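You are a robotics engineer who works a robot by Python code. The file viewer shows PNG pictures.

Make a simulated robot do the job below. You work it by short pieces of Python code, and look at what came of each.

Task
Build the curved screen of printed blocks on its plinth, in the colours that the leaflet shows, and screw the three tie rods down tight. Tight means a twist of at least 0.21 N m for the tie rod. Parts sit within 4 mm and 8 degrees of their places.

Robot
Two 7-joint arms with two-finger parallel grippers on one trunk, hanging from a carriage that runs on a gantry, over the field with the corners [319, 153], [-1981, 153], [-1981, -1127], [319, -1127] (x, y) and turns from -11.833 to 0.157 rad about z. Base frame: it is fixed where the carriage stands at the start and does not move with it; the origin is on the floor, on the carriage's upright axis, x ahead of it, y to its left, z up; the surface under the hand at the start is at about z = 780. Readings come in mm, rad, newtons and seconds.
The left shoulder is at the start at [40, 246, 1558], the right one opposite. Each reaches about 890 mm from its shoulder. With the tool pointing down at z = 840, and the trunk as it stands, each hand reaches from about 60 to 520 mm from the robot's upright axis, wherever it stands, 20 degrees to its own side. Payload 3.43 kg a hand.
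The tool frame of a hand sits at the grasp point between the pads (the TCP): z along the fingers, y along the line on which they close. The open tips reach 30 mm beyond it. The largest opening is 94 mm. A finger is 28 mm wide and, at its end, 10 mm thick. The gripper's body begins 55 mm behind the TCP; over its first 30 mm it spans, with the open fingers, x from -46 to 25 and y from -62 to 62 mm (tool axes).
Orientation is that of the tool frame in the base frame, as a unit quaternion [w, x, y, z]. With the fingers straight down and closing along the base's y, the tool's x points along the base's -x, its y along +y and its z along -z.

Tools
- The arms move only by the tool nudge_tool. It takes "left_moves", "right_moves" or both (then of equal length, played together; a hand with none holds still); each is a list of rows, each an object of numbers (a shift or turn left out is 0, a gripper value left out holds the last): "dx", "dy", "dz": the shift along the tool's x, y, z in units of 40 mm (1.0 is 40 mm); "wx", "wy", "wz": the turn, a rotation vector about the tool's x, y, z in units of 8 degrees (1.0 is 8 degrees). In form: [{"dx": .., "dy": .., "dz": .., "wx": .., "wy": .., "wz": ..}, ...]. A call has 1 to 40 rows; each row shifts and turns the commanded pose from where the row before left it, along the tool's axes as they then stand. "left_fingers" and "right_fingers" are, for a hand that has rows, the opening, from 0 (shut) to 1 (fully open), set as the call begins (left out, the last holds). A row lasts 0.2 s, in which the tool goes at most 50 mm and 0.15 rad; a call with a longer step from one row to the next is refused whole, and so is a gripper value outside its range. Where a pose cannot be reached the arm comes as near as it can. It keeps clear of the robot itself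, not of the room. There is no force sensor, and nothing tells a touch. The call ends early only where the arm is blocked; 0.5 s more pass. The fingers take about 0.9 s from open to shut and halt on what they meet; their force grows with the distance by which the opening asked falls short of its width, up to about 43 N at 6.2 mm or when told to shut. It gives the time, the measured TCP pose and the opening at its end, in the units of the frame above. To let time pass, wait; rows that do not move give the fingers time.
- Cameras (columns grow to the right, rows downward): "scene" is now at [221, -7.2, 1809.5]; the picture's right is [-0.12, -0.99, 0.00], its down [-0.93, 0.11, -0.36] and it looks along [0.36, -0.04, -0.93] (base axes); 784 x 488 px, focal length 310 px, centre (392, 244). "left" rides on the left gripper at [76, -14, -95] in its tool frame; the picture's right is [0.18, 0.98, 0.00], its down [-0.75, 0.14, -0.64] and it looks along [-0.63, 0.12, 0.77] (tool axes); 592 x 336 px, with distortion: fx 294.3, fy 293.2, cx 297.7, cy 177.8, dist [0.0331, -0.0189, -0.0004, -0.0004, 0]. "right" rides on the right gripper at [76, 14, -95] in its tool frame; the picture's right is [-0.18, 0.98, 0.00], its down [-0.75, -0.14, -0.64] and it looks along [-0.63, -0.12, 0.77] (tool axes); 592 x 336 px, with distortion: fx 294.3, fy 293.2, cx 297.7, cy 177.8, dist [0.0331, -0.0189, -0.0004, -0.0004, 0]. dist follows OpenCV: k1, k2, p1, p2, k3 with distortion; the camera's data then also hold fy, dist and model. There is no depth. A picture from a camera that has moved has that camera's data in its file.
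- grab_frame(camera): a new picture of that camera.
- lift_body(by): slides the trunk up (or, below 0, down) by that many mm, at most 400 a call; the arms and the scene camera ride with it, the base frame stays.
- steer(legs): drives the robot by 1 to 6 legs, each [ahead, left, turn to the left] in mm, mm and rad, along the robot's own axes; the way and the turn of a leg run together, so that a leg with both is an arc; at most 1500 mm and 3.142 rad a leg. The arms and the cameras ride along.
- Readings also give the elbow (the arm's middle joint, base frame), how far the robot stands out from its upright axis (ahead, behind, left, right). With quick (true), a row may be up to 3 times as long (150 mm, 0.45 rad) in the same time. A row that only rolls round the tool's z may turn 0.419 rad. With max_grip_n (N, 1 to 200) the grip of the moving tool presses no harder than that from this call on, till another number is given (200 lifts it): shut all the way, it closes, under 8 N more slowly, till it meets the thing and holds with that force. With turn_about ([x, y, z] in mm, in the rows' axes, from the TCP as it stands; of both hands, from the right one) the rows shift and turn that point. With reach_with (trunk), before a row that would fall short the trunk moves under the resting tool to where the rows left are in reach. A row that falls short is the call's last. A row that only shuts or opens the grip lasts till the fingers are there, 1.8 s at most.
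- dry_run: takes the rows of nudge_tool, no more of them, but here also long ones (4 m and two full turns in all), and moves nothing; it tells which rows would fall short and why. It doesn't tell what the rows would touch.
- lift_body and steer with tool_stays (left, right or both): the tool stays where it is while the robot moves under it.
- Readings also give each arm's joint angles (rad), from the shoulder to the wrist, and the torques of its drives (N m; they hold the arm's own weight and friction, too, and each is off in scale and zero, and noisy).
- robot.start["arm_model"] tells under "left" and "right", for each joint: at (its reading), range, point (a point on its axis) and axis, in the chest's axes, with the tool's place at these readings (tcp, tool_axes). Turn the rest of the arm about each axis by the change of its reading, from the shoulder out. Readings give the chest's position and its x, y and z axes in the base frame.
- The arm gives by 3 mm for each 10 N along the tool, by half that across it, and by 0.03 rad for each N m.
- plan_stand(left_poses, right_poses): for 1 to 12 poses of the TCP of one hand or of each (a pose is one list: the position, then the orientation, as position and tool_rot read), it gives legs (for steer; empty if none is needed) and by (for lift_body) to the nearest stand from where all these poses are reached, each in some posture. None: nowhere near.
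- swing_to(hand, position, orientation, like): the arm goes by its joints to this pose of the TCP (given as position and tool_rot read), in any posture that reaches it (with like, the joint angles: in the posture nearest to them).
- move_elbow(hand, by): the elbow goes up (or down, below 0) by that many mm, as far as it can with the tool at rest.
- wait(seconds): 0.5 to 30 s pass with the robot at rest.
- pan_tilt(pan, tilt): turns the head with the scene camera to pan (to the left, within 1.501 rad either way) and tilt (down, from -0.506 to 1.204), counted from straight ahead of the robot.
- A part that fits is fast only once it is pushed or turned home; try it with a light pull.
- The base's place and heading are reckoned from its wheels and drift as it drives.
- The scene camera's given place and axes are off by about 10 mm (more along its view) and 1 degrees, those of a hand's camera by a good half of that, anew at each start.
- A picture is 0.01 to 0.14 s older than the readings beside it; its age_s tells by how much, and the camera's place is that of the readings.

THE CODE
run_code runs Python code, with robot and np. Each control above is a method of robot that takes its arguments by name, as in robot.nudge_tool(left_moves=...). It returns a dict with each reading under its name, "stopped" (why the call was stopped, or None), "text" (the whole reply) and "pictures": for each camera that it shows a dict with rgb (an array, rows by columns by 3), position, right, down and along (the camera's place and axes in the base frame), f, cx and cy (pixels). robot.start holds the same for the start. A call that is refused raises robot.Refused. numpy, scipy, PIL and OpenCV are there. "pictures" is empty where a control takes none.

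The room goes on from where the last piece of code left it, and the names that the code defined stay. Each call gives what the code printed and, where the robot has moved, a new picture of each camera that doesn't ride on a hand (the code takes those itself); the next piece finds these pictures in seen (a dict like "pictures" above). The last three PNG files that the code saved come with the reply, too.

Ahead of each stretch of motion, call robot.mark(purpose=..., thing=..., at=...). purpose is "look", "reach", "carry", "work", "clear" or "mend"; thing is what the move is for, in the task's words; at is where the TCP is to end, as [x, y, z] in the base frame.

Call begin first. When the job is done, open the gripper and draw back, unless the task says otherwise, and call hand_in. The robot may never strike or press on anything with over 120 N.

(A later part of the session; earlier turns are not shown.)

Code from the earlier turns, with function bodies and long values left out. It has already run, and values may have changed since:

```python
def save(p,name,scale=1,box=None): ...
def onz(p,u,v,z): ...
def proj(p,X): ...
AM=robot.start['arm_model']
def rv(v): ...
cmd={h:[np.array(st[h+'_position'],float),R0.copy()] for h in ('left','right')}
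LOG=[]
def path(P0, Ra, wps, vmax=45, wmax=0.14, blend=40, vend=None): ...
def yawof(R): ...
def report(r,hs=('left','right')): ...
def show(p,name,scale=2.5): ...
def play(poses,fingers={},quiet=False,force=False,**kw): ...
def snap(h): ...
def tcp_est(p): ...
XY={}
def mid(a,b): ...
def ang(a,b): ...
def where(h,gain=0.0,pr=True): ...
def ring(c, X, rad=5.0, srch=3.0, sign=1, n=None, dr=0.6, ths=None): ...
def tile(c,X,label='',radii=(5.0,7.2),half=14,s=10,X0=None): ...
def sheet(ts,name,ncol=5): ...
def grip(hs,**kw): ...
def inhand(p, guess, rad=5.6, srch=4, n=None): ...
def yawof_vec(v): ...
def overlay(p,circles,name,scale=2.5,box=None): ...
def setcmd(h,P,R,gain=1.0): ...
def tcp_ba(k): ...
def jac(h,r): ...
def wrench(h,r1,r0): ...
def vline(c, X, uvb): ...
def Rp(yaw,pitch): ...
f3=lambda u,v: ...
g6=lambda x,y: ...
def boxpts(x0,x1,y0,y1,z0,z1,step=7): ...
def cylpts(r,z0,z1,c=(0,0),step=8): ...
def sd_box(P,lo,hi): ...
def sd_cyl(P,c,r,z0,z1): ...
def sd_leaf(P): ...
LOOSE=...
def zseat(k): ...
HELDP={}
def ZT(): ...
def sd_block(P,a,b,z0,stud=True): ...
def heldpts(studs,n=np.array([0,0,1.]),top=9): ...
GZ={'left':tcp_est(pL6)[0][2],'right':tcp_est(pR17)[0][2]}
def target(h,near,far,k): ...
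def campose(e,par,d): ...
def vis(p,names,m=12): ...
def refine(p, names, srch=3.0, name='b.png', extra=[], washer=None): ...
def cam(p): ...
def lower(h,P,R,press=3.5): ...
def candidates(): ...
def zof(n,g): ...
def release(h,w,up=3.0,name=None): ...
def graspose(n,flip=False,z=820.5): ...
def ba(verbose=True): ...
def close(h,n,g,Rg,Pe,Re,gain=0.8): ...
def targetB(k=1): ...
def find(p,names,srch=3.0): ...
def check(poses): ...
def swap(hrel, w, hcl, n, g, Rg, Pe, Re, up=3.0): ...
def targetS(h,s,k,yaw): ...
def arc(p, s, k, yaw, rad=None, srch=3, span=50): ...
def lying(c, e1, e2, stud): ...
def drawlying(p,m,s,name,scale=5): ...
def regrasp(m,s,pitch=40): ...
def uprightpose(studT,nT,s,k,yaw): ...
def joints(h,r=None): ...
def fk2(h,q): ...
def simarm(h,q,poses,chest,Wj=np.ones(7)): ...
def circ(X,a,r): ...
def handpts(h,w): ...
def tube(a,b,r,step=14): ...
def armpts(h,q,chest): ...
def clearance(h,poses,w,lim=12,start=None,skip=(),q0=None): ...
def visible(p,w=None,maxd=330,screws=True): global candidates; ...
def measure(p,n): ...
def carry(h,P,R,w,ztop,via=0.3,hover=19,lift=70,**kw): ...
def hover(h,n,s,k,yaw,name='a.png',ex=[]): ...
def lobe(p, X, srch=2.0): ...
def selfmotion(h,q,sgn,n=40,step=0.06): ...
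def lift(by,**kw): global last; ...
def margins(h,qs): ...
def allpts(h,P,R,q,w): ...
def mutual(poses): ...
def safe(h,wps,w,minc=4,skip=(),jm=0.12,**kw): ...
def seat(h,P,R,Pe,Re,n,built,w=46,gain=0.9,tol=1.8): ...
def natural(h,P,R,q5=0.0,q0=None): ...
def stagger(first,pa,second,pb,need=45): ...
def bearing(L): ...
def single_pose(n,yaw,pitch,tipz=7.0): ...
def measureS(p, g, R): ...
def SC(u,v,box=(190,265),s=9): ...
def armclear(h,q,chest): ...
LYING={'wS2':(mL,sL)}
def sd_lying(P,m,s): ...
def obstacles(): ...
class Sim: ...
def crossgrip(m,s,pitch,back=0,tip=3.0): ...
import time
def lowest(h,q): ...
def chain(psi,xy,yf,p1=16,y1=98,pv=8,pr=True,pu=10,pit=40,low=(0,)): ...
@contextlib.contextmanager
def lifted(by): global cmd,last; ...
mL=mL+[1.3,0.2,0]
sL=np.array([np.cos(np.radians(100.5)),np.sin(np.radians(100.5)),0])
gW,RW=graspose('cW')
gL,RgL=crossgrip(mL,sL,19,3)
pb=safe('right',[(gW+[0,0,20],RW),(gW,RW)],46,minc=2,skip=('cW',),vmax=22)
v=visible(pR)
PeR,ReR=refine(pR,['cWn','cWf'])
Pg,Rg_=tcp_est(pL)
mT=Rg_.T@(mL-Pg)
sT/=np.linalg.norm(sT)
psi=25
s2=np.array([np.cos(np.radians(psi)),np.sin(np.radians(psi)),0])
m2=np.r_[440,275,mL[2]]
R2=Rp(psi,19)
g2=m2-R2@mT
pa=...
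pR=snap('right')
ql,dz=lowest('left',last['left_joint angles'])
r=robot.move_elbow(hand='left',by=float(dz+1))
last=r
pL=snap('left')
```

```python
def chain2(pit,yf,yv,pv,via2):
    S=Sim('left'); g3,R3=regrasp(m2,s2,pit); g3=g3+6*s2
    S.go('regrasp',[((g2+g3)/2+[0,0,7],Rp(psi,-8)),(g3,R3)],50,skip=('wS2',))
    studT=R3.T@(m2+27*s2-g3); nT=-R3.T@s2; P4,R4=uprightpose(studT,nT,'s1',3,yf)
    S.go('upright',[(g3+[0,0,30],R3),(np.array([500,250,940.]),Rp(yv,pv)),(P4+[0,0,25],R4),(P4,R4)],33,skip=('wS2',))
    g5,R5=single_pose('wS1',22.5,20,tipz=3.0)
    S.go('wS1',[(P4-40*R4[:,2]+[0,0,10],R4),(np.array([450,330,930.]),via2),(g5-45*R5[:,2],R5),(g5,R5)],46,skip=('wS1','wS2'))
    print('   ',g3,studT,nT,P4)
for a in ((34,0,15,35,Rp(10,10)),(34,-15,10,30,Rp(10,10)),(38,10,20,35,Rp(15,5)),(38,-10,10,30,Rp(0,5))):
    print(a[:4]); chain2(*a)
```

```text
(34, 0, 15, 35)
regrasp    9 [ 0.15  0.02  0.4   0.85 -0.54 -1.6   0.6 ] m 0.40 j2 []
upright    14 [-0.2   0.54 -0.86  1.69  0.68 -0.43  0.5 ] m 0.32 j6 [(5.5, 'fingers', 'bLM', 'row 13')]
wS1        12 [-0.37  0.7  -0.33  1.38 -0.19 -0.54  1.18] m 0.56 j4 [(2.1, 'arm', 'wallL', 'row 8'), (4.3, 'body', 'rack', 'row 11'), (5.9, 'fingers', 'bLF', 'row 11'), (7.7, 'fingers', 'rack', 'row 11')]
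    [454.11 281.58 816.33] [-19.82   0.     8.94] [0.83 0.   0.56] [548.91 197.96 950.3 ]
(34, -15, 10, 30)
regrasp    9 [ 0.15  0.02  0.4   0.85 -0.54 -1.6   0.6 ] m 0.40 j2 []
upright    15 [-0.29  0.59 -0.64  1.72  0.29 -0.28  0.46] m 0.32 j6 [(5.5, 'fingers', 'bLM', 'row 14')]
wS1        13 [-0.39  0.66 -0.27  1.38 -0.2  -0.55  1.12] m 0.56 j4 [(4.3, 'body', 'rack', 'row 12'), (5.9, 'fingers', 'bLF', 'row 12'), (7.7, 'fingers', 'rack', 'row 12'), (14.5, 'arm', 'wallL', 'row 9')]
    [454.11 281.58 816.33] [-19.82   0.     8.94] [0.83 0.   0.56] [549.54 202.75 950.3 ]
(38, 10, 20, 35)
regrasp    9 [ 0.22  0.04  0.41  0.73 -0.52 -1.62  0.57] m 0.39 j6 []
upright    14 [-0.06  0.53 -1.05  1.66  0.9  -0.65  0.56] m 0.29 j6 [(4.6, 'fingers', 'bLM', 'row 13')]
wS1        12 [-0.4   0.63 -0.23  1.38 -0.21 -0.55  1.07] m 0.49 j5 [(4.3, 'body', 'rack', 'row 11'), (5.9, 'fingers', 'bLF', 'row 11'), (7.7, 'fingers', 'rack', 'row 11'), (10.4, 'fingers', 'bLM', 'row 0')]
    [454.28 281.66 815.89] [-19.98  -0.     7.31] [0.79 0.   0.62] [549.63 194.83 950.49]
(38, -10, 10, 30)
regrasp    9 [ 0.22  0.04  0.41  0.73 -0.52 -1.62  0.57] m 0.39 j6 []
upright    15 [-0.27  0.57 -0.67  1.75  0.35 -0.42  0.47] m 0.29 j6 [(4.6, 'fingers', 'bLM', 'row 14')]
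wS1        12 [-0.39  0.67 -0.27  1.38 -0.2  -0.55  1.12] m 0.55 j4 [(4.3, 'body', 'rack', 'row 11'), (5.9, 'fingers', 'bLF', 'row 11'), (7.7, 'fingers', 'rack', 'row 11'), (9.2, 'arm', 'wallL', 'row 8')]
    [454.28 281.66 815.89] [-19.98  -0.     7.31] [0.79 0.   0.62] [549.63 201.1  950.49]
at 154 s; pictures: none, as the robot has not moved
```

```python
def brv(V):
    th=np.linalg.norm(V,axis=-1)[...,None,None]+1e-12; K=np.zeros(V.shape[:-1]+(3,3)); K[...,0,1]=-V[...,2];K[...,0,2]=V[...,1];K[...,1,0]=V[...,2];K[...,1,2]=-V[...,0];K[...,2,0]=-V[...,1];K[...,2,1]=V[...,0]
    return np.eye(3)+np.sin(th)/th*K+(1-np.cos(th))/th**2*(K@K)
def blog(R):
    v=np.stack([R[...,2,1]-R[...,1,2],R[...,0,2]-R[...,2,0],R[...,1,0]-R[...,0,1]],-1)/2; s_=np.linalg.norm(v,axis=-1); c_=(np.trace(R,axis1=-2,axis2=-1)-1)/2
    return v*(np.arctan2(s_,c_)/(s_+1e-12))[...,None]
def bfk(h,Q):
    m=AM[h]; N=len(Q); R=np.tile(np.eye(3),(N,1,1)); t=np.zeros((N,3)); pts=[]; ax=[]
    for i in range(7):
        p=np.array(m['point'][i]); a=np.array(m['axis'][i]); a=a/np.linalg.norm(a)
        pts.append(R@p+t); ax.append(R@a); Ri=brv(a*(Q[:,i]-m['at'][i])[:,None]); t=t+np.einsum('nij,nj->ni',R,p-Ri@p); R=R@Ri
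    return R@np.array(m['tcp'])+t,R@np.array(m['tool_axes']).T,np.stack(pts,1),np.stack(ax,1)
def bsim(h,q,Ps,Rs,chest):
    N,T_=Ps.shape[:2]; Q=np.tile(np.array(q,float),(N,1)); out=[]; PT=[]; AX=[]
    for k in range(T_):
        for it in range(3):
            p,Rc,pts,ax=bfk(h,Q); e=np.concatenate([(Ps[:,k]-chest-p)/1000,blog(Rs[:,k]@Rc.transpose(0,2,1))],1)
            J=np.concatenate([np.cross(ax,(p[:,None]-pts)/1000),ax],2).transpose(0,2,1)
            dq=np.einsum('nji,nj->ni',J,np.linalg.solve(J@J.transpose(0,2,1)+1e-6*np.eye(6),e[...,None])[...,0]); Q=Q+dq*np.minimum(1,0.25/(np.abs(dq).max(1)+1e-9))[:,None]
        out.append(Q); PT.append(pts+chest); AX.append(ax)
    return np.stack(out,1),np.stack(PT,1),np.stack(AX,1)
def optvia(h,start,q,wps,free,w=46,skip=(),iters=9,N=90,sp=25,sr=0.2,jm=0.35,ca=35,ch_=15,seed=0,endcost=None,rotonly=False,**kw):
    # wps: via poses; those with an index in free may shift and turn
    rng=np.random.default_rng(seed); chest=np.array(last['chest position']); rg=np.array(AM[h]['range']); ob={k:f for k,f in obstacles().items() if k not in skip}
    hp=np.vstack(list(handpts(h,w).values())+([HELDP[h]] if h in HELDP else [])); 
    idx=[0]; d=np.linalg.norm(hp-hp[0],axis=1)
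    for _ in range(50): j=int(d.argmax()); idx.append(j); d=np.minimum(d,np.linalg.norm(hp-hp[j],axis=1))
    hp=hp[idx]; mu=np.zeros((len(free),6)); sd=np.tile([sp]*3+[sr]*3,(len(free),1)).astype(float)
    if rotonly: sd[:,:3]=1e-3
    def mk(x):
        W=list(wps)
        for j,i in enumerate(free): W[i]=(wps[i][0]+x[j,:3],rv(x[j,3:])@wps[i][1])
        return W
    best=(1e9,None)
    for it in range(iters):
        X=mu+sd*rng.standard_normal((N,)+mu.shape); X[0]=mu
        pp=[[tuple(start)]+path(start[0],start[1],mk(x),**kw) for x in X]; n=np.array([len(p) for p in pp]); T_=n.max()
        Ps=np.array([[a for a,_ in p]+[p[-1][0]]*(T_-len(p)) for p in pp]); Rs=np.array([[b for _,b in p]+[p[-1][1]]*(T_-len(p)) for p in pp])
        Q,PT,AX=bsim(h,q,Ps,Rs,chest); mg=np.minimum(Q-rg[:,0],rg[:,1]-Q).min((1,2))
        sg=1 if h=='left' else -1
        A_=np.stack([PT[:,:,3]+45*AX[:,:,3],PT[:,:,3]-45*AX[:,:,3],(PT[:,:,3]+PT[:,:,4])/2,PT[:,:,4]+30*sg*AX[:,:,4],PT[:,:,4]-45*sg*AX[:,:,4],PT[:,:,5]+35*AX[:,:,5],PT[:,:,5]-35*AX[:,:,5]],2); rad=np.array([58,58,40,40,40,40,40])
        H=np.einsum('ntij,kj->ntki',Rs,hp)+Ps[:,:,None]; da=np.full(A_.shape[:3],1e3); dh=np.full(H.shape[:3],1e3)
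        for k,f in ob.items():
            if k[0]=='s' and len(k)==2: continue
            if k in('wall','wallL','frame','handle','leaflet','shelf','rack') or k[:3]=='rod': da=np.minimum(da,f(A_.reshape(-1,3)).reshape(da.shape)-rad)
            if f(H[0].reshape(-1,3)).min()<90: dh=np.minimum(dh,f(H.reshape(-1,3)).reshape(dh.shape))
        da=da.min((1,2)); dh=dh.min(2); lim=np.minimum(ch_,np.minimum(dh[:,:1]+4*np.arange(T_),dh[:,-1:]+4*np.maximum(n[:,None]-2-np.arange(T_),0))); vh=np.maximum(lim-dh,0).max(1)
        L=np.maximum(np.linalg.norm(np.diff(Ps,axis=1),axis=2)/45,np.linalg.norm(blog(Rs[:,1:]@Rs[:,:-1].transpose(0,1,3,2)),axis=2)/0.14).sum(1)
        cost=L+60*np.maximum(jm-mg,0)+0.4*np.maximum(ca-da,0)+1.0*vh+20*np.maximum(np.abs(np.diff(Q,axis=1)).max((1,2))-0.25,0)
        if endcost: cost=cost+endcost(Q[:,-1])
        o=np.argsort(cost)
        if cost[o[0]]<best[0]: best=(cost[o[0]],X[o[0]].copy(),mg[o[0]],da[o[0]],vh[o[0]],L[o[0]])
        E=X[o[:max(8,N//8)]]; mu=E.mean(0); sd=0.75*E.std(0)+0.3*sd
    W=mk(best[1]); print('opt cost %.1f margin %.2f arm %.0f handviol %.1f len %.1f'%(best[0],*best[2:]),[(W[i][0].round(0).tolist(),round(yawof(W[i][1])),(-W[i][1][:2,2]).round(2).tolist()) for i in free])
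    return W
t0=time.time()
pit=36; S=Sim('left'); g3,R3=regrasp(m2,s2,pit); g3=g3+6*s2
S.go('regrasp',[((g2+g3)/2+[0,0,7],Rp(psi,-8)),(g3,R3)],50,skip=('wS2',))
studT=R3.T@(m2+27*s2-g3); nT=-R3.T@s2; P4,R4=uprightpose(studT,nT,'s1',3,-10)
S.go('upright',[(g3+[0,0,30],R3),(np.array([500,250,940.]),Rp(10,30)),(P4+[0,0,25],R4),(P4,R4)],33,skip=('wS2',))
g5,R5=single_pose('wS1',22.5,20,tipz=3.0)
W=optvia('left',(S.P,S.R),S.q,[(P4-40*R4[:,2]+[0,0,10],R4),(np.array([480,260,970.]),Rp(0,30)),(np.array([440,380,910.]),Rp(15,10)),(g5-45*R5[:,2],R5)],[1,2],skip=('wS2',),ca=45)
S.go('wS1',W+[(g5,R5)],46,skip=('wS1','wS2')); print(time.time()-t0)
```

```text
regrasp    9 [ 0.18  0.03  0.41  0.8  -0.53 -1.61  0.59] m 0.40 j2 []
upright    15 [-0.28  0.56 -0.67  1.73  0.38 -0.37  0.46] m 0.30 j6 [(5.0, 'fingers', 'bLM', 'row 14')]
opt cost 10.1 margin 0.52 arm 45 handviol 0.0 len 10.0 [([497.0, 237.0, 937.0], -2, [-0.56, -0.2]), ([432.0, 384.0, 903.0], 19, [-0.03, -0.26])]
wS1        13 [-0.39  0.15  0.36  1.37 -0.28 -0.68  0.36] m 0.52 j2 [(4.3, 'body', 'rack', 'row 12'), (5.9, 'fingers', 'bLF', 'row 12'), (7.7, 'fingers', 'rack', 'row 12'), (11.9, 'fingers', 'bLM', 'row 0')]
19.568339824676514
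at 154 s; pictures: none, as the robot has not moved
```

```python
m2=m2+0.7*np.array([s2[1],-s2[0],0]); LYING['wS2']=(m2,s2)
g3,R3=regrasp(m2,s2,pit); g3=g3+6*s2+[0,0,0.7]
pa=safe('left',[((g2+g3)/2+[0,0,8],Rp(psi,-8)),(g3+[0,0,3],Rp(psi,-30)),(g3,R3)],50,minc=2,jm=0.25)
robot.mark(purpose='mend',thing='fallen white single block',at=g3.tolist())
r=play({'left':pa})
pL=snap('left'); show(pL,'a.png',2); print(tcp_est(pL)[0]-g3); drawlying(pL,m2,s2,'c.png')
```

```text
left 9 rows; clearance [(4.2, 'fingers', 'table', 'row 8'), (6.7, 'fingers', 'wS2', 'row 0')] end q [ 0.18  0.03  0.41  0.8  -0.53 -1.61  0.59] margin 0.39 j2
left pos [454.2 280.8 815.9] d [-0.28 -0.18 -0.93] drot(deg) [0.03 0.17 0.24] yaw 25.3 w 49.8 elb [283.9, 270.1, 1189.6] q [0.188, 0.026, 0.401, 0.791, -0.513, -1.609, 0.576]
 t 156.6 chest [154.6, -0.0, 1517.2] stopped None
[-0.41 -0.17 -0.37]
at 157 s; pictures: scene, a.png, c.png
```

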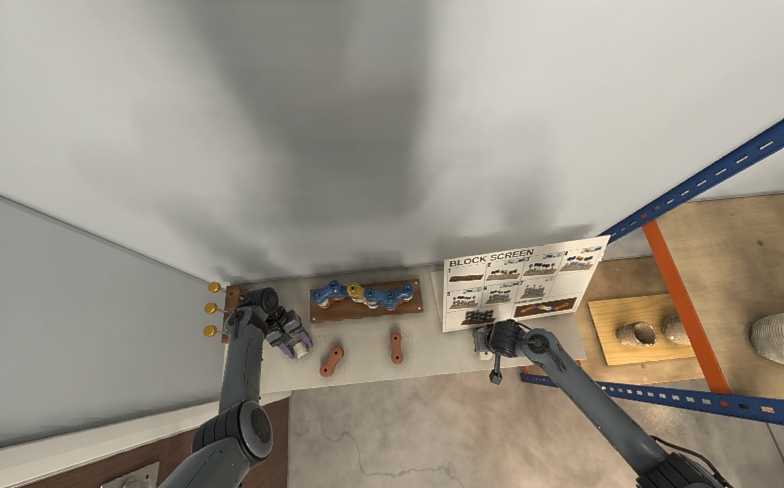

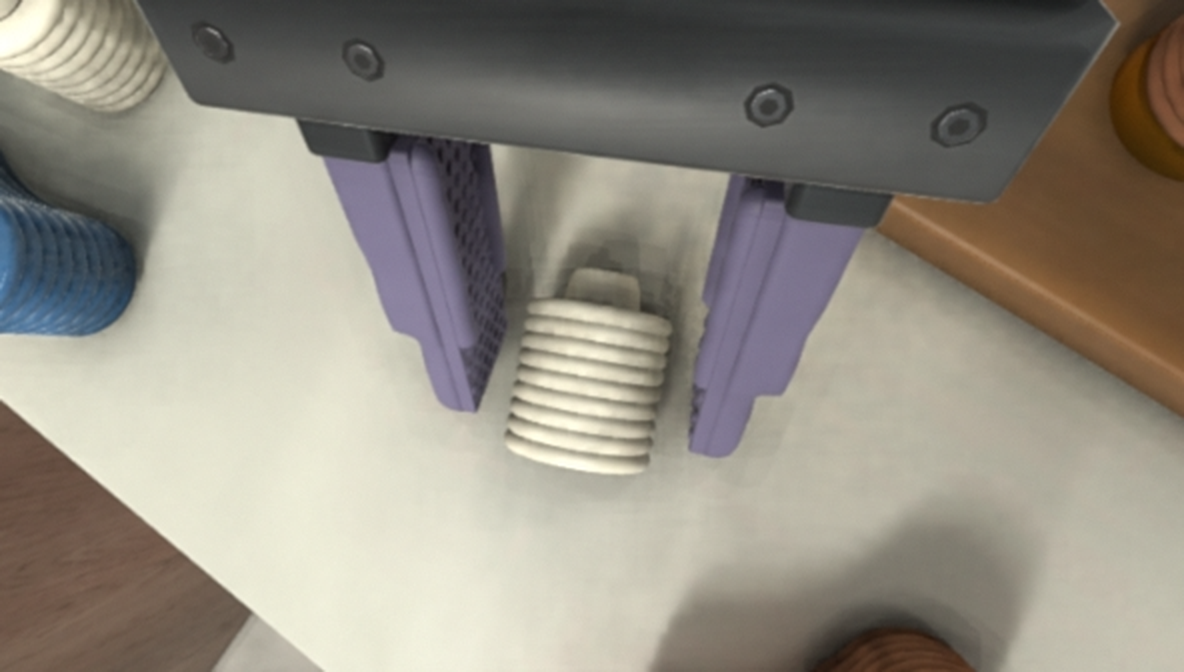

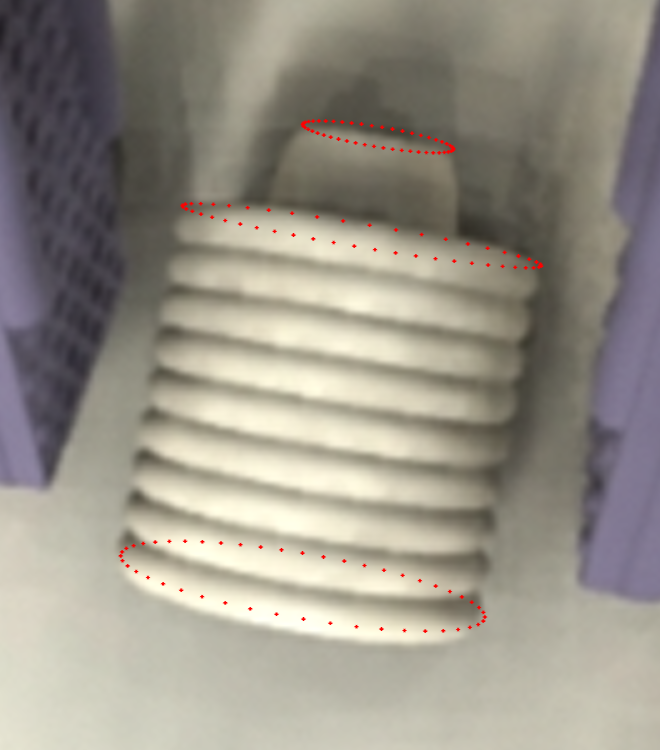

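```python
r=grip(['left'],max_grip_n=15)
pL=snap('left'); m2=m2-0.8*s2; drawlying(pL,m2,s2,'c.png')
Pg,Rg_=tcp_est(pL); studT=Rg_.T@(m2+27*s2-Pg); nT=-Rg_.T@s2; print(studT,nT); studT[1]=0; nT[1]=0; nT/=np.linalg.norm(nT)
HELDP['left']=heldpts([studT],nT); LYING.pop('wS2')
P4,R4=uprightpose(studT,nT,'s1',3,-10)
W=optvia('left',cmd['left'],last['left_joint angles'],[(g3+[0,0,30],R3),(np.array([490,255,930.]),Rp(10,25)),(P4+[-8,0,34],R4),(P4+[0,0,20],R4)],[1],w=33,iters=5,N=60,sr=0.12,vmax=35,wmax=0.13)
pa=safe('left',W,33,minc=3,jm=0.25,vmax=35,wmax=0.13,blend=[15,50,10]); print(clearance('left',pa,33,lim=25)); print([q.round(2) for q in clearance.q[::3]])
```

```text
left pos [454.3 280.5 815.9] d [-0.18 -0.48 -0.93] drot(deg) [0.13 0.19 0.2 ] yaw 25.3 w 33.0 elb [283.9, 270.1, 1189.6] q [0.188, 0.026, 0.401, 0.791, -0.513, -1.609, 0.576]
 t 158.6 chest [154.6, -0.0, 1517.2] stopped None
[-19.87   0.09   8.54] [0.81 0.01 0.59]
opt cost 17.2 margin 0.31 arm 29 handviol 0.0 len 12.4 [([481.0, 235.0, 904.0], 2, [-0.47, 0.04])]
left 16 rows; clearance [(2.1, 'held', 'bLM', 'row 13'), (9.3, 'held', 'table', 'row 0')] end q [-0.42  0.39 -0.4   1.81  0.19 -0.38  0.27] margin 0.31 j6
Traceback (most recent call last):
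  File "code129", line 7, in <module>
    pa=safe('left',W,33,minc=3,jm=0.25,vmax=35,wmax=0.13,blend=[15,50,10]); print(clearance('left',pa,33,lim=25)); print([q.round(2) for q in clearance.q[::3]])
  File "code79", line 14, in safe
    if cl and cl[0][0]<minc: raise RuntimeError('too close; nothing moved')
                             ^^^^^^^^^^^^^^^^^^^^^^^^^^^^^^^^^^^^^^^^^^^^^^
RuntimeError: too close; nothing moved
at 159 s; pictures: scene, c.png
```

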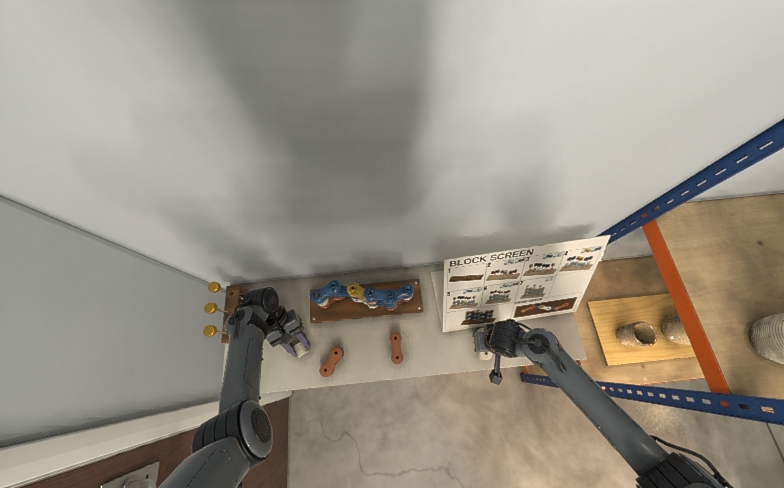

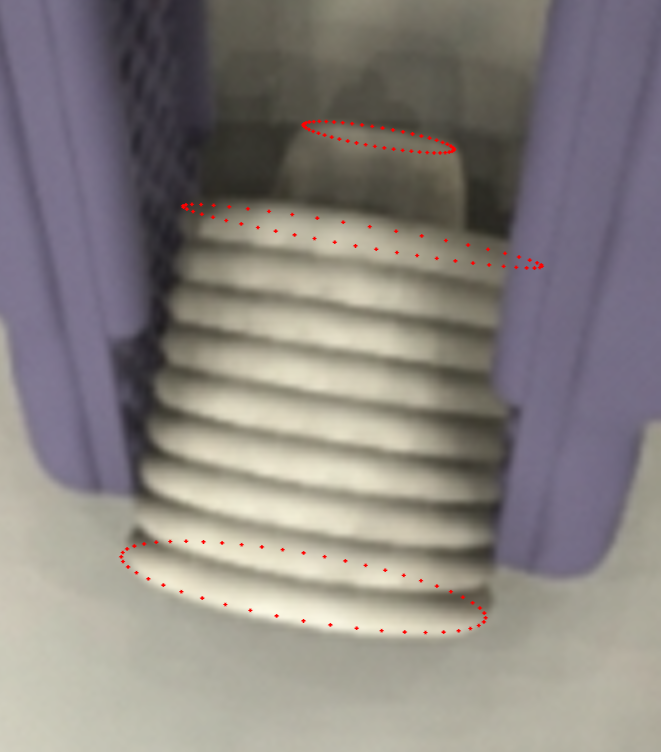

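```python
studT=studT+Rg_.T@np.array([0,0,-0.8]); studT[1]=0; HELDP['left']=heldpts([studT],nT); P4,R4=uprightpose(studT,nT,'s1',3,-10)
W=[(g3+[0,0,30],R3),(np.array([478,238,915.]),Rp(2,27)),(P4+[-30,3,40],R4),(P4+[0,0,32],R4),(P4+[0,0,20],R4)]
pa=safe('left',W,33,minc=6,jm=0.25,vmax=35,wmax=0.13,blend=[15,50,20,8]); print(clearance('left',pa,33,lim=25))
robot.mark(purpose='carry',thing='white single block to course 4, s1',at=P4.tolist())
r=play({'left':pa})
pL=snap('left'); v=visible(pL); print(v)
PeL,ReL=tcp_est(pL); print(PeL-cmd['left'][0])
X=PeL+ReL@studT
overlay(pL,[(np.r_[XY['s1'],925.7],7.6,(0,255,0)),(np.r_[XY['s1'],915.],17.6,(0,255,0)),(np.r_[XY['s2'],925.7],7.6,(0,255,0)),(X-[0,0,44],17.7,(255,0,0)),(X,7.5,(255,0,0))],'a.png',2.5)
```

```text
left 16 rows; clearance [(8.9, 'held', 'table', 'row 0')] end q [-0.37  0.49 -0.52  1.81  0.28 -0.4   0.36] margin 0.30 j6
[(8.9, 'held', 'table', 'row 0'), (13.6, 'fingers', 'table', 'row 0'), (14.3, 'held', 'bLM', 'row 15'), (18.1, 'fingers', 'bLM', 'row 15')]
left pos [547.5 201.5 969.7] d [-0.8   0.17 -1.  ] drot(deg) [ 0.01 -0.05  0.1 ] yaw -9.9 w 0.2 elb [109.5, 394.0, 1221.9] q [-0.368, 0.49, -0.522, 1.806, 0.284, -0.393, 0.358]
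 t 162.3 chest [154.6, -0.0, 1517.0] stopped None
[]
[-0.6  -0.36 -1.13]
at 162 s; pictures: scene, a.png
```

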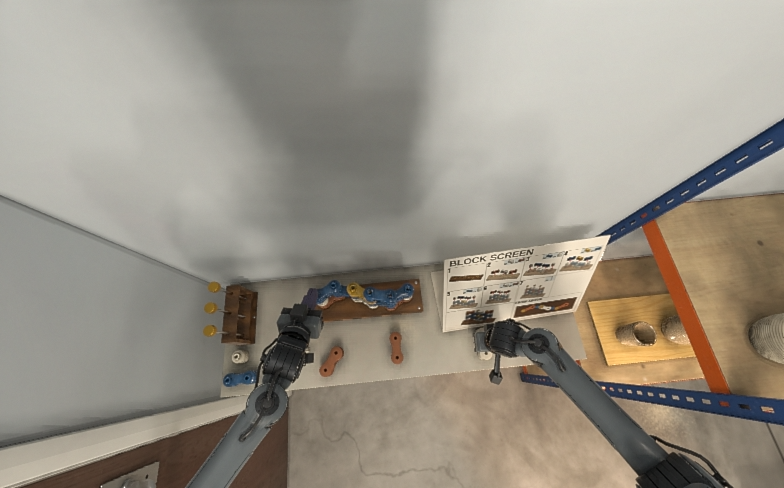

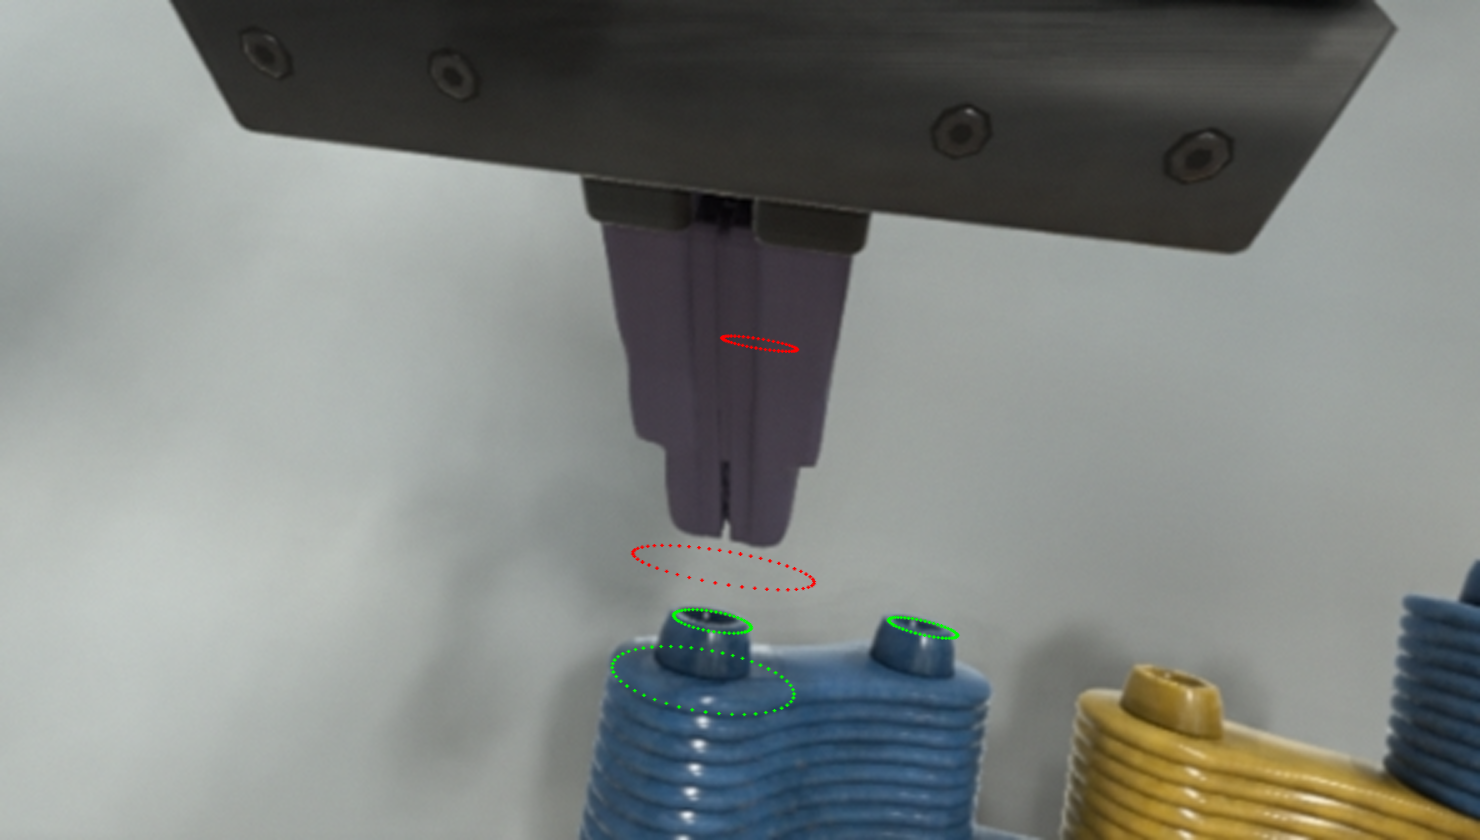

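```python
HELDP.pop('left',None)
r=robot.grab_frame(camera='scene'); sc10=dict(r['pictures']['scene']); sc10['hand']='scene'; sc10['r']={k:v for k,v in last.items() if k!='pictures'}
save(sc10['rgb'],'a.png',6,(180,260,440,488)); save(sc10['rgb'],'b.png',2)
print(last['text'])
```

```text
clock: 162.3
left_position: [547.5, 201.5, 969.7]
left_tool_rot: [0.452, 0.077, 0.888, -0.039]
left_width: 0.2
left_joint angles: [-0.368, 0.49, -0.522, 1.806, 0.284, -0.393, 0.358]
left_joint torques: [2.27, 3.94, 2.47, 8.45, 0.53, 0.68, -0.01]
left_elbow: [109.5, 394.0, 1221.9]
right_position: [401.4, -265.1, 820.3]
right_tool_rot: [-0.001, 0.033, 0.999, 0.0]
right_width: 25.6
right_joint angles: [-0.239, 0.511, -0.438, 1.496, -0.604, -0.949, 1.161]
right_joint torques: [2.42, 4.91, 4.14, 5.86, 0.3, 0.21, 0.14]
right_elbow: [149.4, -398.6, 1214.6]
left joints allow a turn about the tool's z of: [3.84, -2.793]
trunk travel left (down, up): [-671.0, 110.0]
robot x, y, heading: [157.9, 1.1, 0.008]
stands out: [427.0, 120.0, 472.0, 480.0]
chest position: [154.6, -0.0, 1517.0]
chest axes: [[1.0, 0.003, 0.0], [-0.003, 1.0, -0.0001], [0.0, 0.0001, 1.0]]
head pan, tilt: [-0.117, 1.201]
at 162 s; pictures: a.png, b.png
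```

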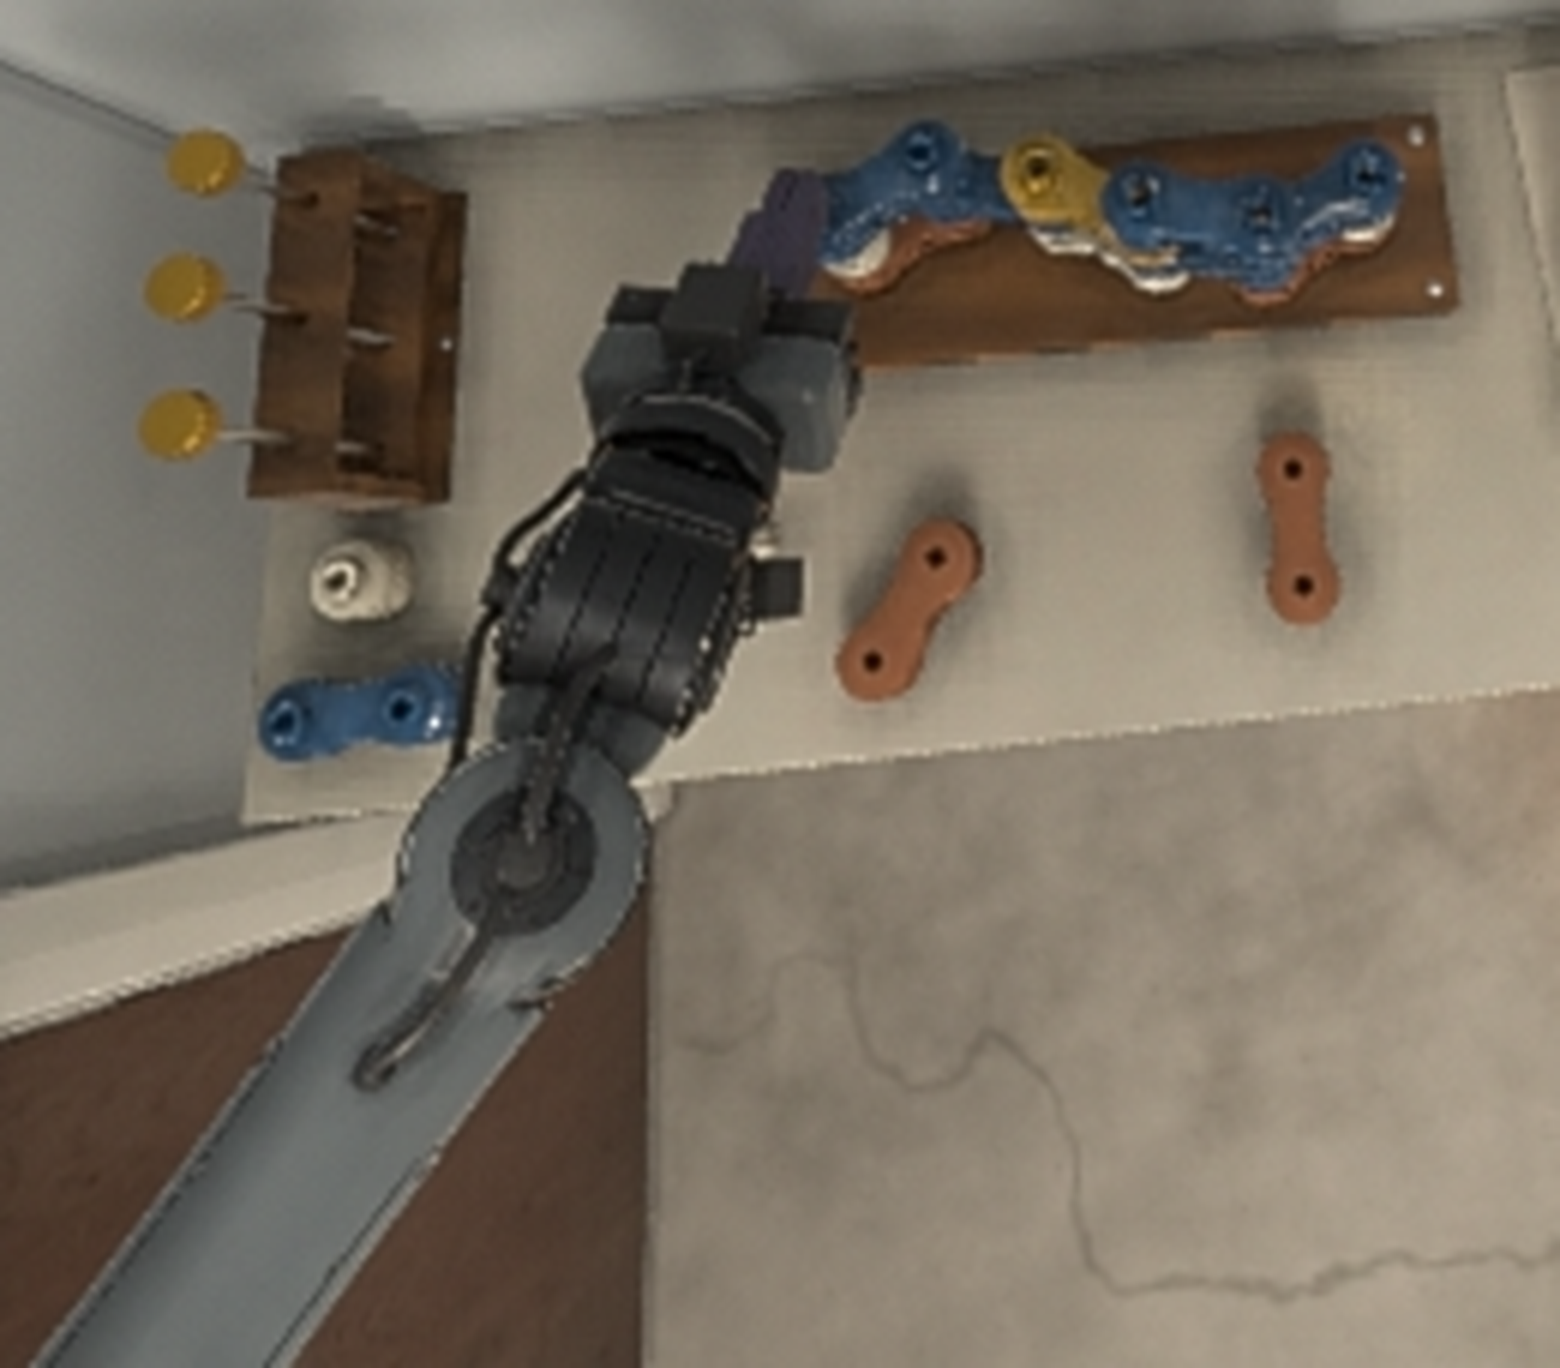

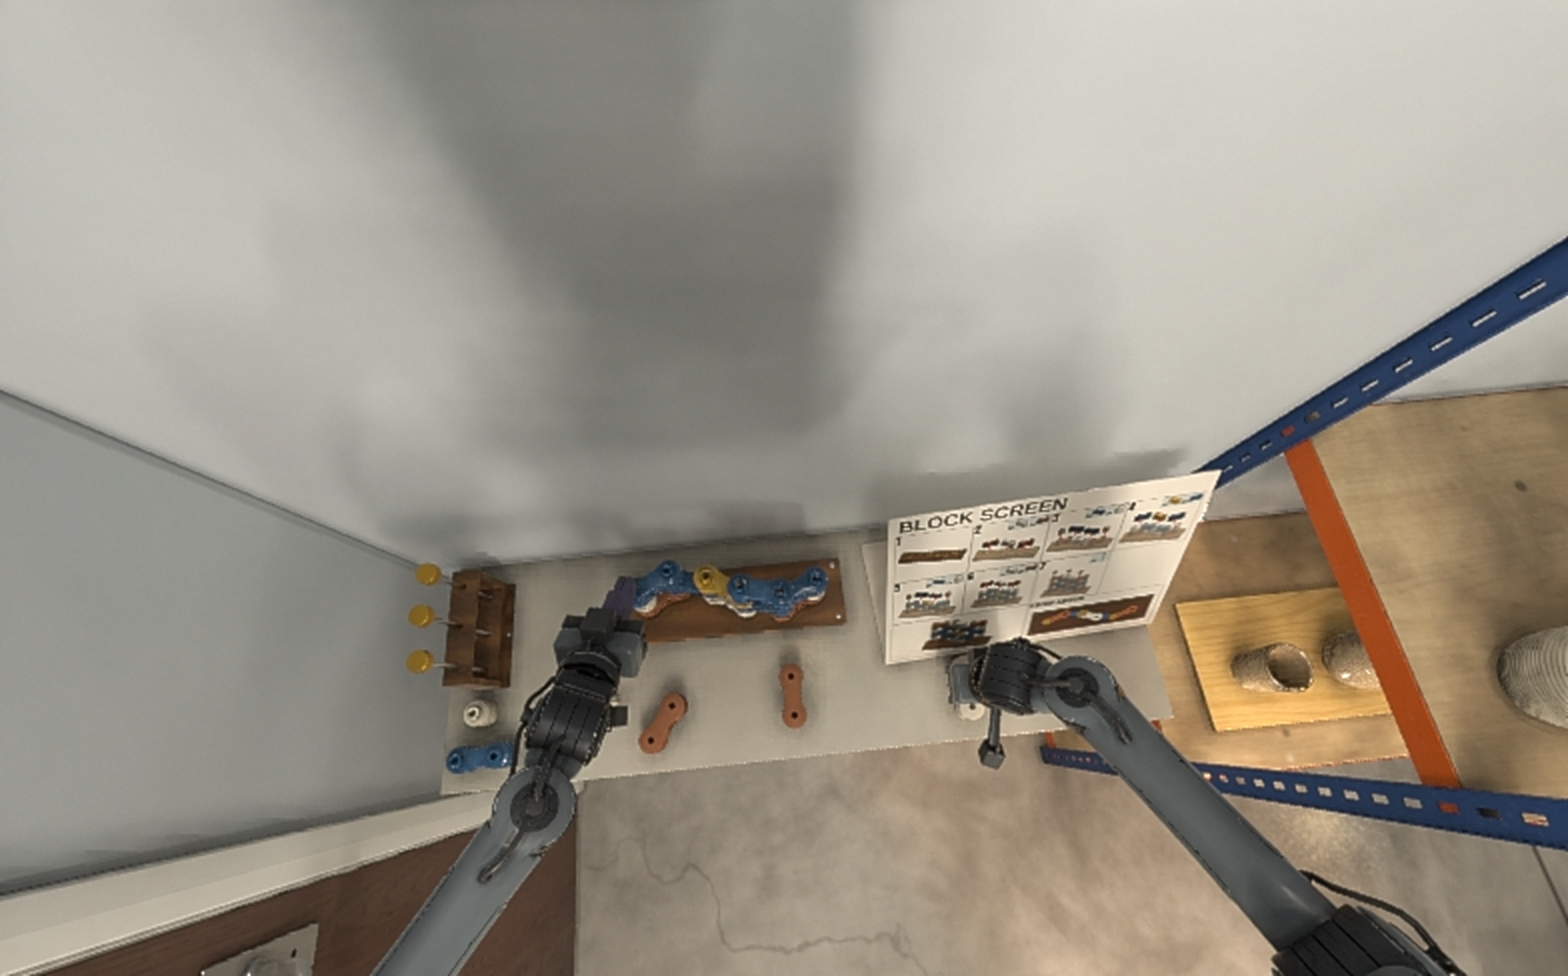

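```python
c=cam(sc10)
for z in (790,800,815): print(onz(c,*SC(765,545,(180,260),6),z))
print((proj(c,np.array([m2,m2+27*s2,m2-18*s2]))-[180,260])*6)
save(sc10['rgb'],'a.png',24,(290,335,330,370))
print(m2,s2)
```

```text
[433.59 257.87 790.  ]
[433.04 255.16 800.  ]
[432.22 251.1  815.  ]
[[725.42 532.79]
 [702.82 483.72]
 [740.71 566.  ]]
[439.57 274.03 797.83] [0.91 0.42 0.  ]
at 162 s; pictures: a.png
```

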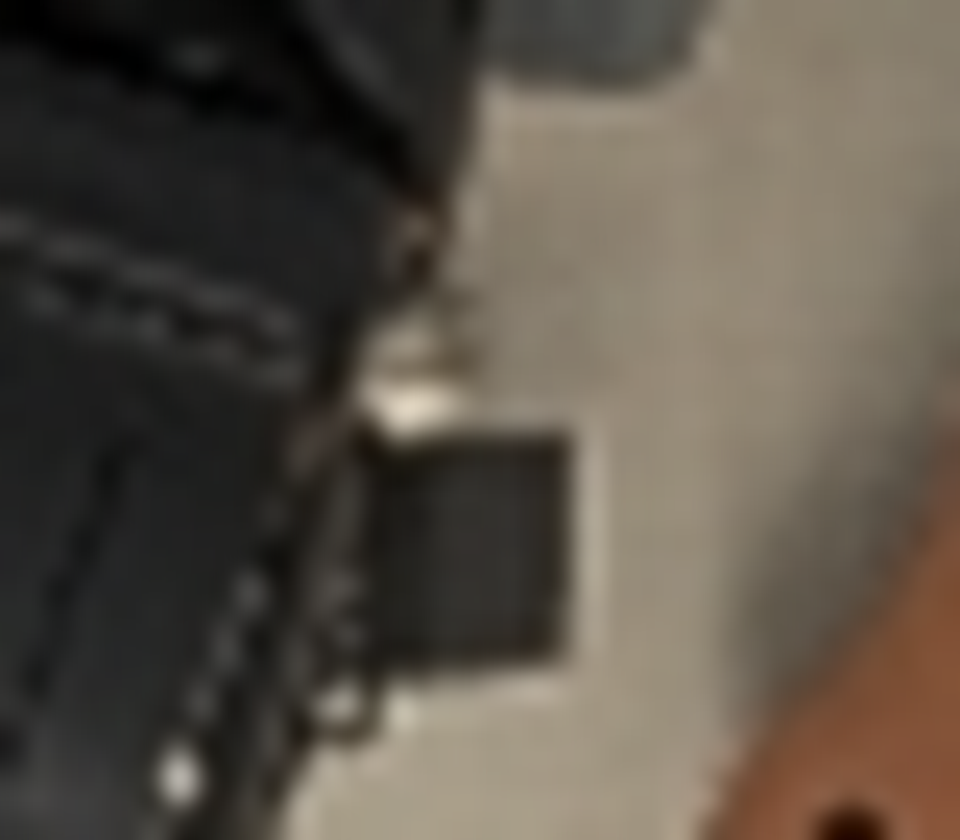

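```python
LYING['wS2']=(m2,s2)
Rh=Rp(psi,-15); Ph=np.r_[m2[:2]+8*s2[:2],872]
pa=safe('left',[(P4+[-35,5,28],R4),(np.array([478,245,925.]),Rp(5,22)),(Ph,Rh)],50,minc=6,jm=0.25)
robot.mark(purpose='mend',thing='fallen white single block',at=Ph.tolist())
r=play({'left':pa},{'left':50})
pL=snap('left'); show(pL,'a.png',2); drawlying(pL,m2,s2,'c.png')
```

```text
left 12 rows; clearance [] end q [-0.16 -0.07  0.34  1.47 -0.63 -1.56  0.72] margin 0.33 j2
left pos [445.7 278.1 870.2] d [-1.12  0.69 -1.8 ] drot(deg) [0.13 0.09 0.02] yaw 25.1 w 49.8 elb [170.3, 236.2, 1179.6] q [-0.161, -0.066, 0.328, 1.468, -0.614, -1.55, 0.714]
 t 165.2 chest [154.6, -0.0, 1517.6] stopped None
at 165 s; pictures: scene, a.png, c.png
```

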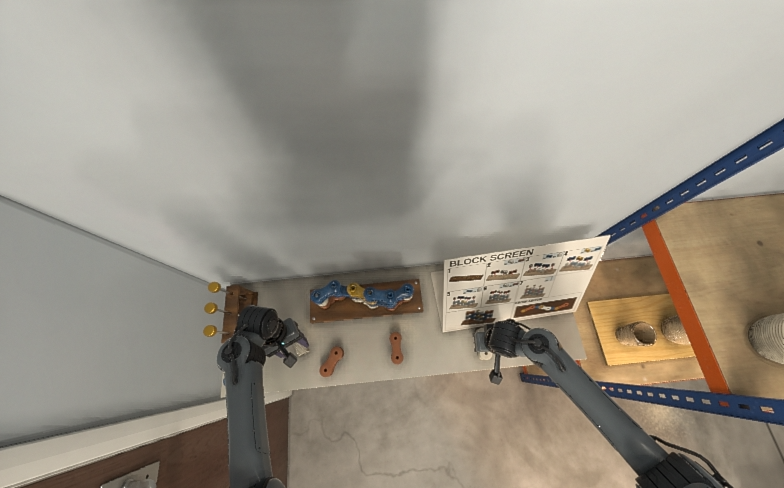

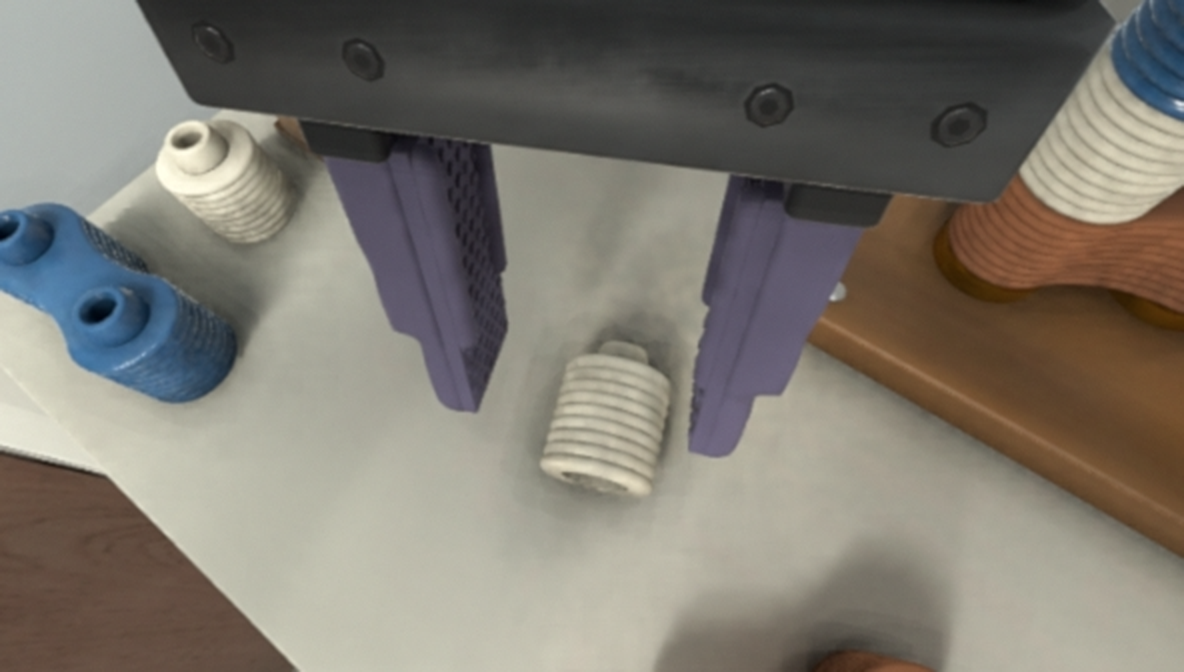

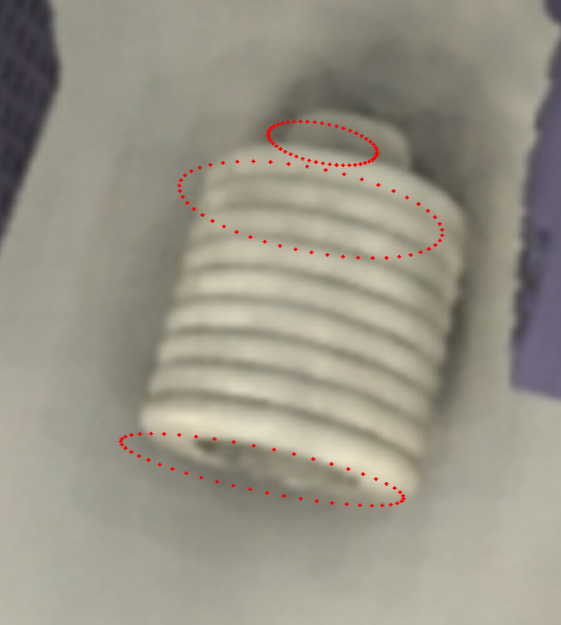

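```python
t=None
for i,(r,c) in enumerate(LOG):
    if i==0: pr_=r; continue
    dl=np.linalg.norm(np.array(r['left_position'])-pr_['left_position']); dr=np.linalg.norm(np.array(r['right_position'])-pr_['right_position'])
    tag=''
    for h in ('left','right'):
        if pr_[h+'_width']-r[h+'_width']>5 and r[h+'_width']>5: tag+=' CLOSE-'+h+' F=%s'%(wrench(h,r,pr_)[0].round(0),)
        if r[h+'_width']<2 and pr_[h+'_width']>5: tag+=' LOST-'+h
    print(i,'dt %.1f'%(r['clock']-pr_['clock']),'L %.1f (%.0f) R %.1f (%.0f)'%(r['left_width'],dl,r['right_width'],dr),tag); pr_=r
```

```text
1 dt 5.2 L 93.9 (112) R 93.9 (33) 
2 dt 3.8 L 48.1 (237) R 44.9 (228)  CLOSE-left F=[ 4. -4.  2.] CLOSE-right F=[ 1. -1.  2.]
3 dt 1.2 L 26.0 (1) R 25.5 (0)  CLOSE-left F=[ 1. -2. -2.] CLOSE-right F=[ 0.  0. -1.]
4 dt 2.9 L 25.9 (0) R 25.2 (236) 
5 dt 1.0 L 25.9 (0) R 25.1 (16) 
6 dt 0.6 L 25.9 (0) R 25.1 (0) 
7 dt 0.7 L 25.9 (0) R 25.1 (5) 
8 dt 0.9 L 25.9 (0) R 25.1 (5) 
9 dt 0.8 L 25.9 (0) R 44.2 (2) 
10 dt 1.2 L 25.8 (0) R 25.2 (3)  CLOSE-right F=[-1.  1.  1.]
11 dt 1.0 L 25.8 (0) R 25.2 (0) 
12 dt 0.7 L 25.8 (0) R 25.1 (1) 
13 dt 1.1 L 25.5 (0) R 44.1 (2) 
14 dt 3.1 L 25.5 (0) R 94.2 (101) 
15 dt 1.4 L 25.2 (0) R 94.2 (46) 
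16 dt 1.3 L 25.2 (2) R 89.2 (1) 
17 dt 2.5 L 25.1 (199) R 89.2 (291) 
18 dt 3.4 L 25.1 (115) R 89.2 (1) 
19 dt 1.1 L 25.3 (21) R 89.2 (1) 
20 dt 0.8 L 46.2 (2) R 89.2 (0) 
21 dt 3.1 L 46.2 (127) R 89.2 (0) 
22 dt 1.1 L 25.2 (2) R 89.2 (0)  CLOSE-left F=[ 2. -3. -3.]
23 dt 2.4 L 24.1 (182) R 89.2 (2) 
24 dt 1.0 L 24.1 (18) R 89.2 (1) 
25 dt 1.0 L 46.2 (3) R 89.2 (0) 
26 dt 2.3 L 54.3 (121) R 89.2 (203) 
27 dt 1.2 L 54.3 (0) R 89.2 (21) 
28 dt 1.1 L 35.1 (2) R 93.6 (3)  CLOSE-left F=[-0. -1. -1.]
29 dt 2.1 L 0.3 (124) R 93.6 (138)  LOST-left
30 dt 1.3 L 66.5 (77) R 93.6 (0) 
31 dt 1.4 L 66.5 (75) R 93.6 (0) 
32 dt 1.6 L 45.3 (2) R 93.6 (0)  CLOSE-left F=[ 1. -0. -4.]
33 dt 3.4 L 45.3 (111) R 93.6 (0) 
34 dt 1.0 L 62.3 (1) R 93.6 (0) 
35 dt 3.7 L 62.3 (44) R 93.6 (0) 
36 dt 1.3 L 62.3 (36) R 93.6 (0) 
37 dt 2.3 L 32.9 (0) R 93.6 (0)  CLOSE-left F=[ 1.  0. -1.]
38 dt 5.2 L 33.1 (157) R 93.6 (0) 
39 dt 1.0 L 32.9 (19) R 93.6 (0) 
40 dt 0.8 L 53.9 (2) R 93.6 (0) 
41 dt 2.8 L 53.9 (98) R 44.8 (86)  CLOSE-right F=[ 0. -1. -1.]
42 dt 1.1 L 53.9 (0) R 24.4 (2)  CLOSE-right F=[ 0. -1. -2.]
43 dt 5.3 L 53.9 (0) R 24.0 (253) 
44 dt 0.5 L 53.9 (1) R 24.0 (2) 
45 dt 0.9 L 53.9 (21) R 24.0 (20) 
46 dt 0.9 L 53.9 (1) R 44.4 (4) 
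47 dt 1.2 L 53.9 (52) R 44.4 (52) 
48 dt 3.3 L 53.9 (122) R 44.4 (319) 
49 dt 1.4 L 35.9 (1) R 44.4 (49)  CLOSE-left F=[ 0. -1. -2.]
50 dt 3.3 L 45.8 (0) R 44.4 (47) 
51 dt 0.8 L 45.8 (1) R 44.4 (0) 
52 dt 1.0 L 33.1 (0) R 24.7 (2)  CLOSE-left F=[-2.  0.  1.] CLOSE-right F=[-3.  0. -2.]
53 dt 2.9 L 33.1 (292) R 24.3 (0) 
54 dt 1.0 L 32.9 (19) R 24.3 (0) 
55 dt 0.8 L 49.8 (4) R 24.3 (0) 
56 dt 5.5 L 44.1 (359) R 24.3 (290)  CLOSE-left F=[-45.  16.  12.]
57 dt 1.4 L 44.1 (3) R 24.3 (19) 
58 dt 1.0 L 25.8 (3) R 43.4 (3)  CLOSE-left F=[ 2.  0. -3.]
59 dt 3.9 L 25.3 (234) R 43.4 (275) 
60 dt 1.1 L 25.0 (21) R 43.4 (1) 
61 dt 0.8 L 52.4 (1) R 43.4 (0) 
62 dt 5.0 L 52.4 (212) R 43.4 (201) 
63 dt 1.2 L 34.4 (1) R 25.3 (2)  CLOSE-left F=[-1. -1.  1.] CLOSE-right F=[-1. -0.  2.]
64 dt 3.0 L 34.1 (0) R 25.2 (371) 
65 dt 1.3 L 34.1 (1) R 25.2 (20) 
66 dt 0.9 L 34.1 (0) R 46.2 (2) 
67 dt 3.5 L 44.2 (3) R 46.2 (452) 
68 dt 1.1 L 34.8 (0) R 25.4 (3)  CLOSE-left F=[-2. -1.  2.] CLOSE-right F=[-2.  3.  2.]
69 dt 0.8 L 43.9 (0) R 25.0 (0) 
70 dt 0.9 L 43.9 (1) R 25.0 (0) 
71 dt 0.9 L 33.2 (1) R 25.0 (1)  CLOSE-left F=[ 3.  0. -1.]
72 dt 3.5 L 0.0 (442) R 25.0 (0)  LOST-left
73 dt 1.0 L 0.0 (41) R 25.0 (38) 
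74 dt 3.9 L 47.6 (444) R 24.7 (500) 
75 dt 1.0 L 47.6 (2) R 24.7 (22) 
76 dt 0.8 L 47.6 (1) R 45.7 (2) 
77 dt 3.4 L 47.6 (50) R 45.7 (337) 
78 dt 1.3 L 32.9 (1) R 45.7 (42)  CLOSE-left F=[-1. -2.  1.]
79 dt 3.1 L 33.0 (156) R 25.6 (1)  CLOSE-right F=[ 2.  1. -4.]
80 dt 0.6 L 49.8 (7) R 25.6 (0) 
81 dt 1.6 L 49.8 (0) R 25.6 (0) 
82 dt 2.2 L 49.8 (25) R 25.6 (0) 
83 dt 2.0 L 33.0 (0) R 25.6 (0)  CLOSE-left F=[ 0. -0. -1.]
84 dt 3.7 L 0.2 (196) R 25.6 (0)  LOST-left
85 dt 2.9 L 49.8 (162) R 25.6 (0)
at 165 s; pictures: none, as the robot has not moved
```

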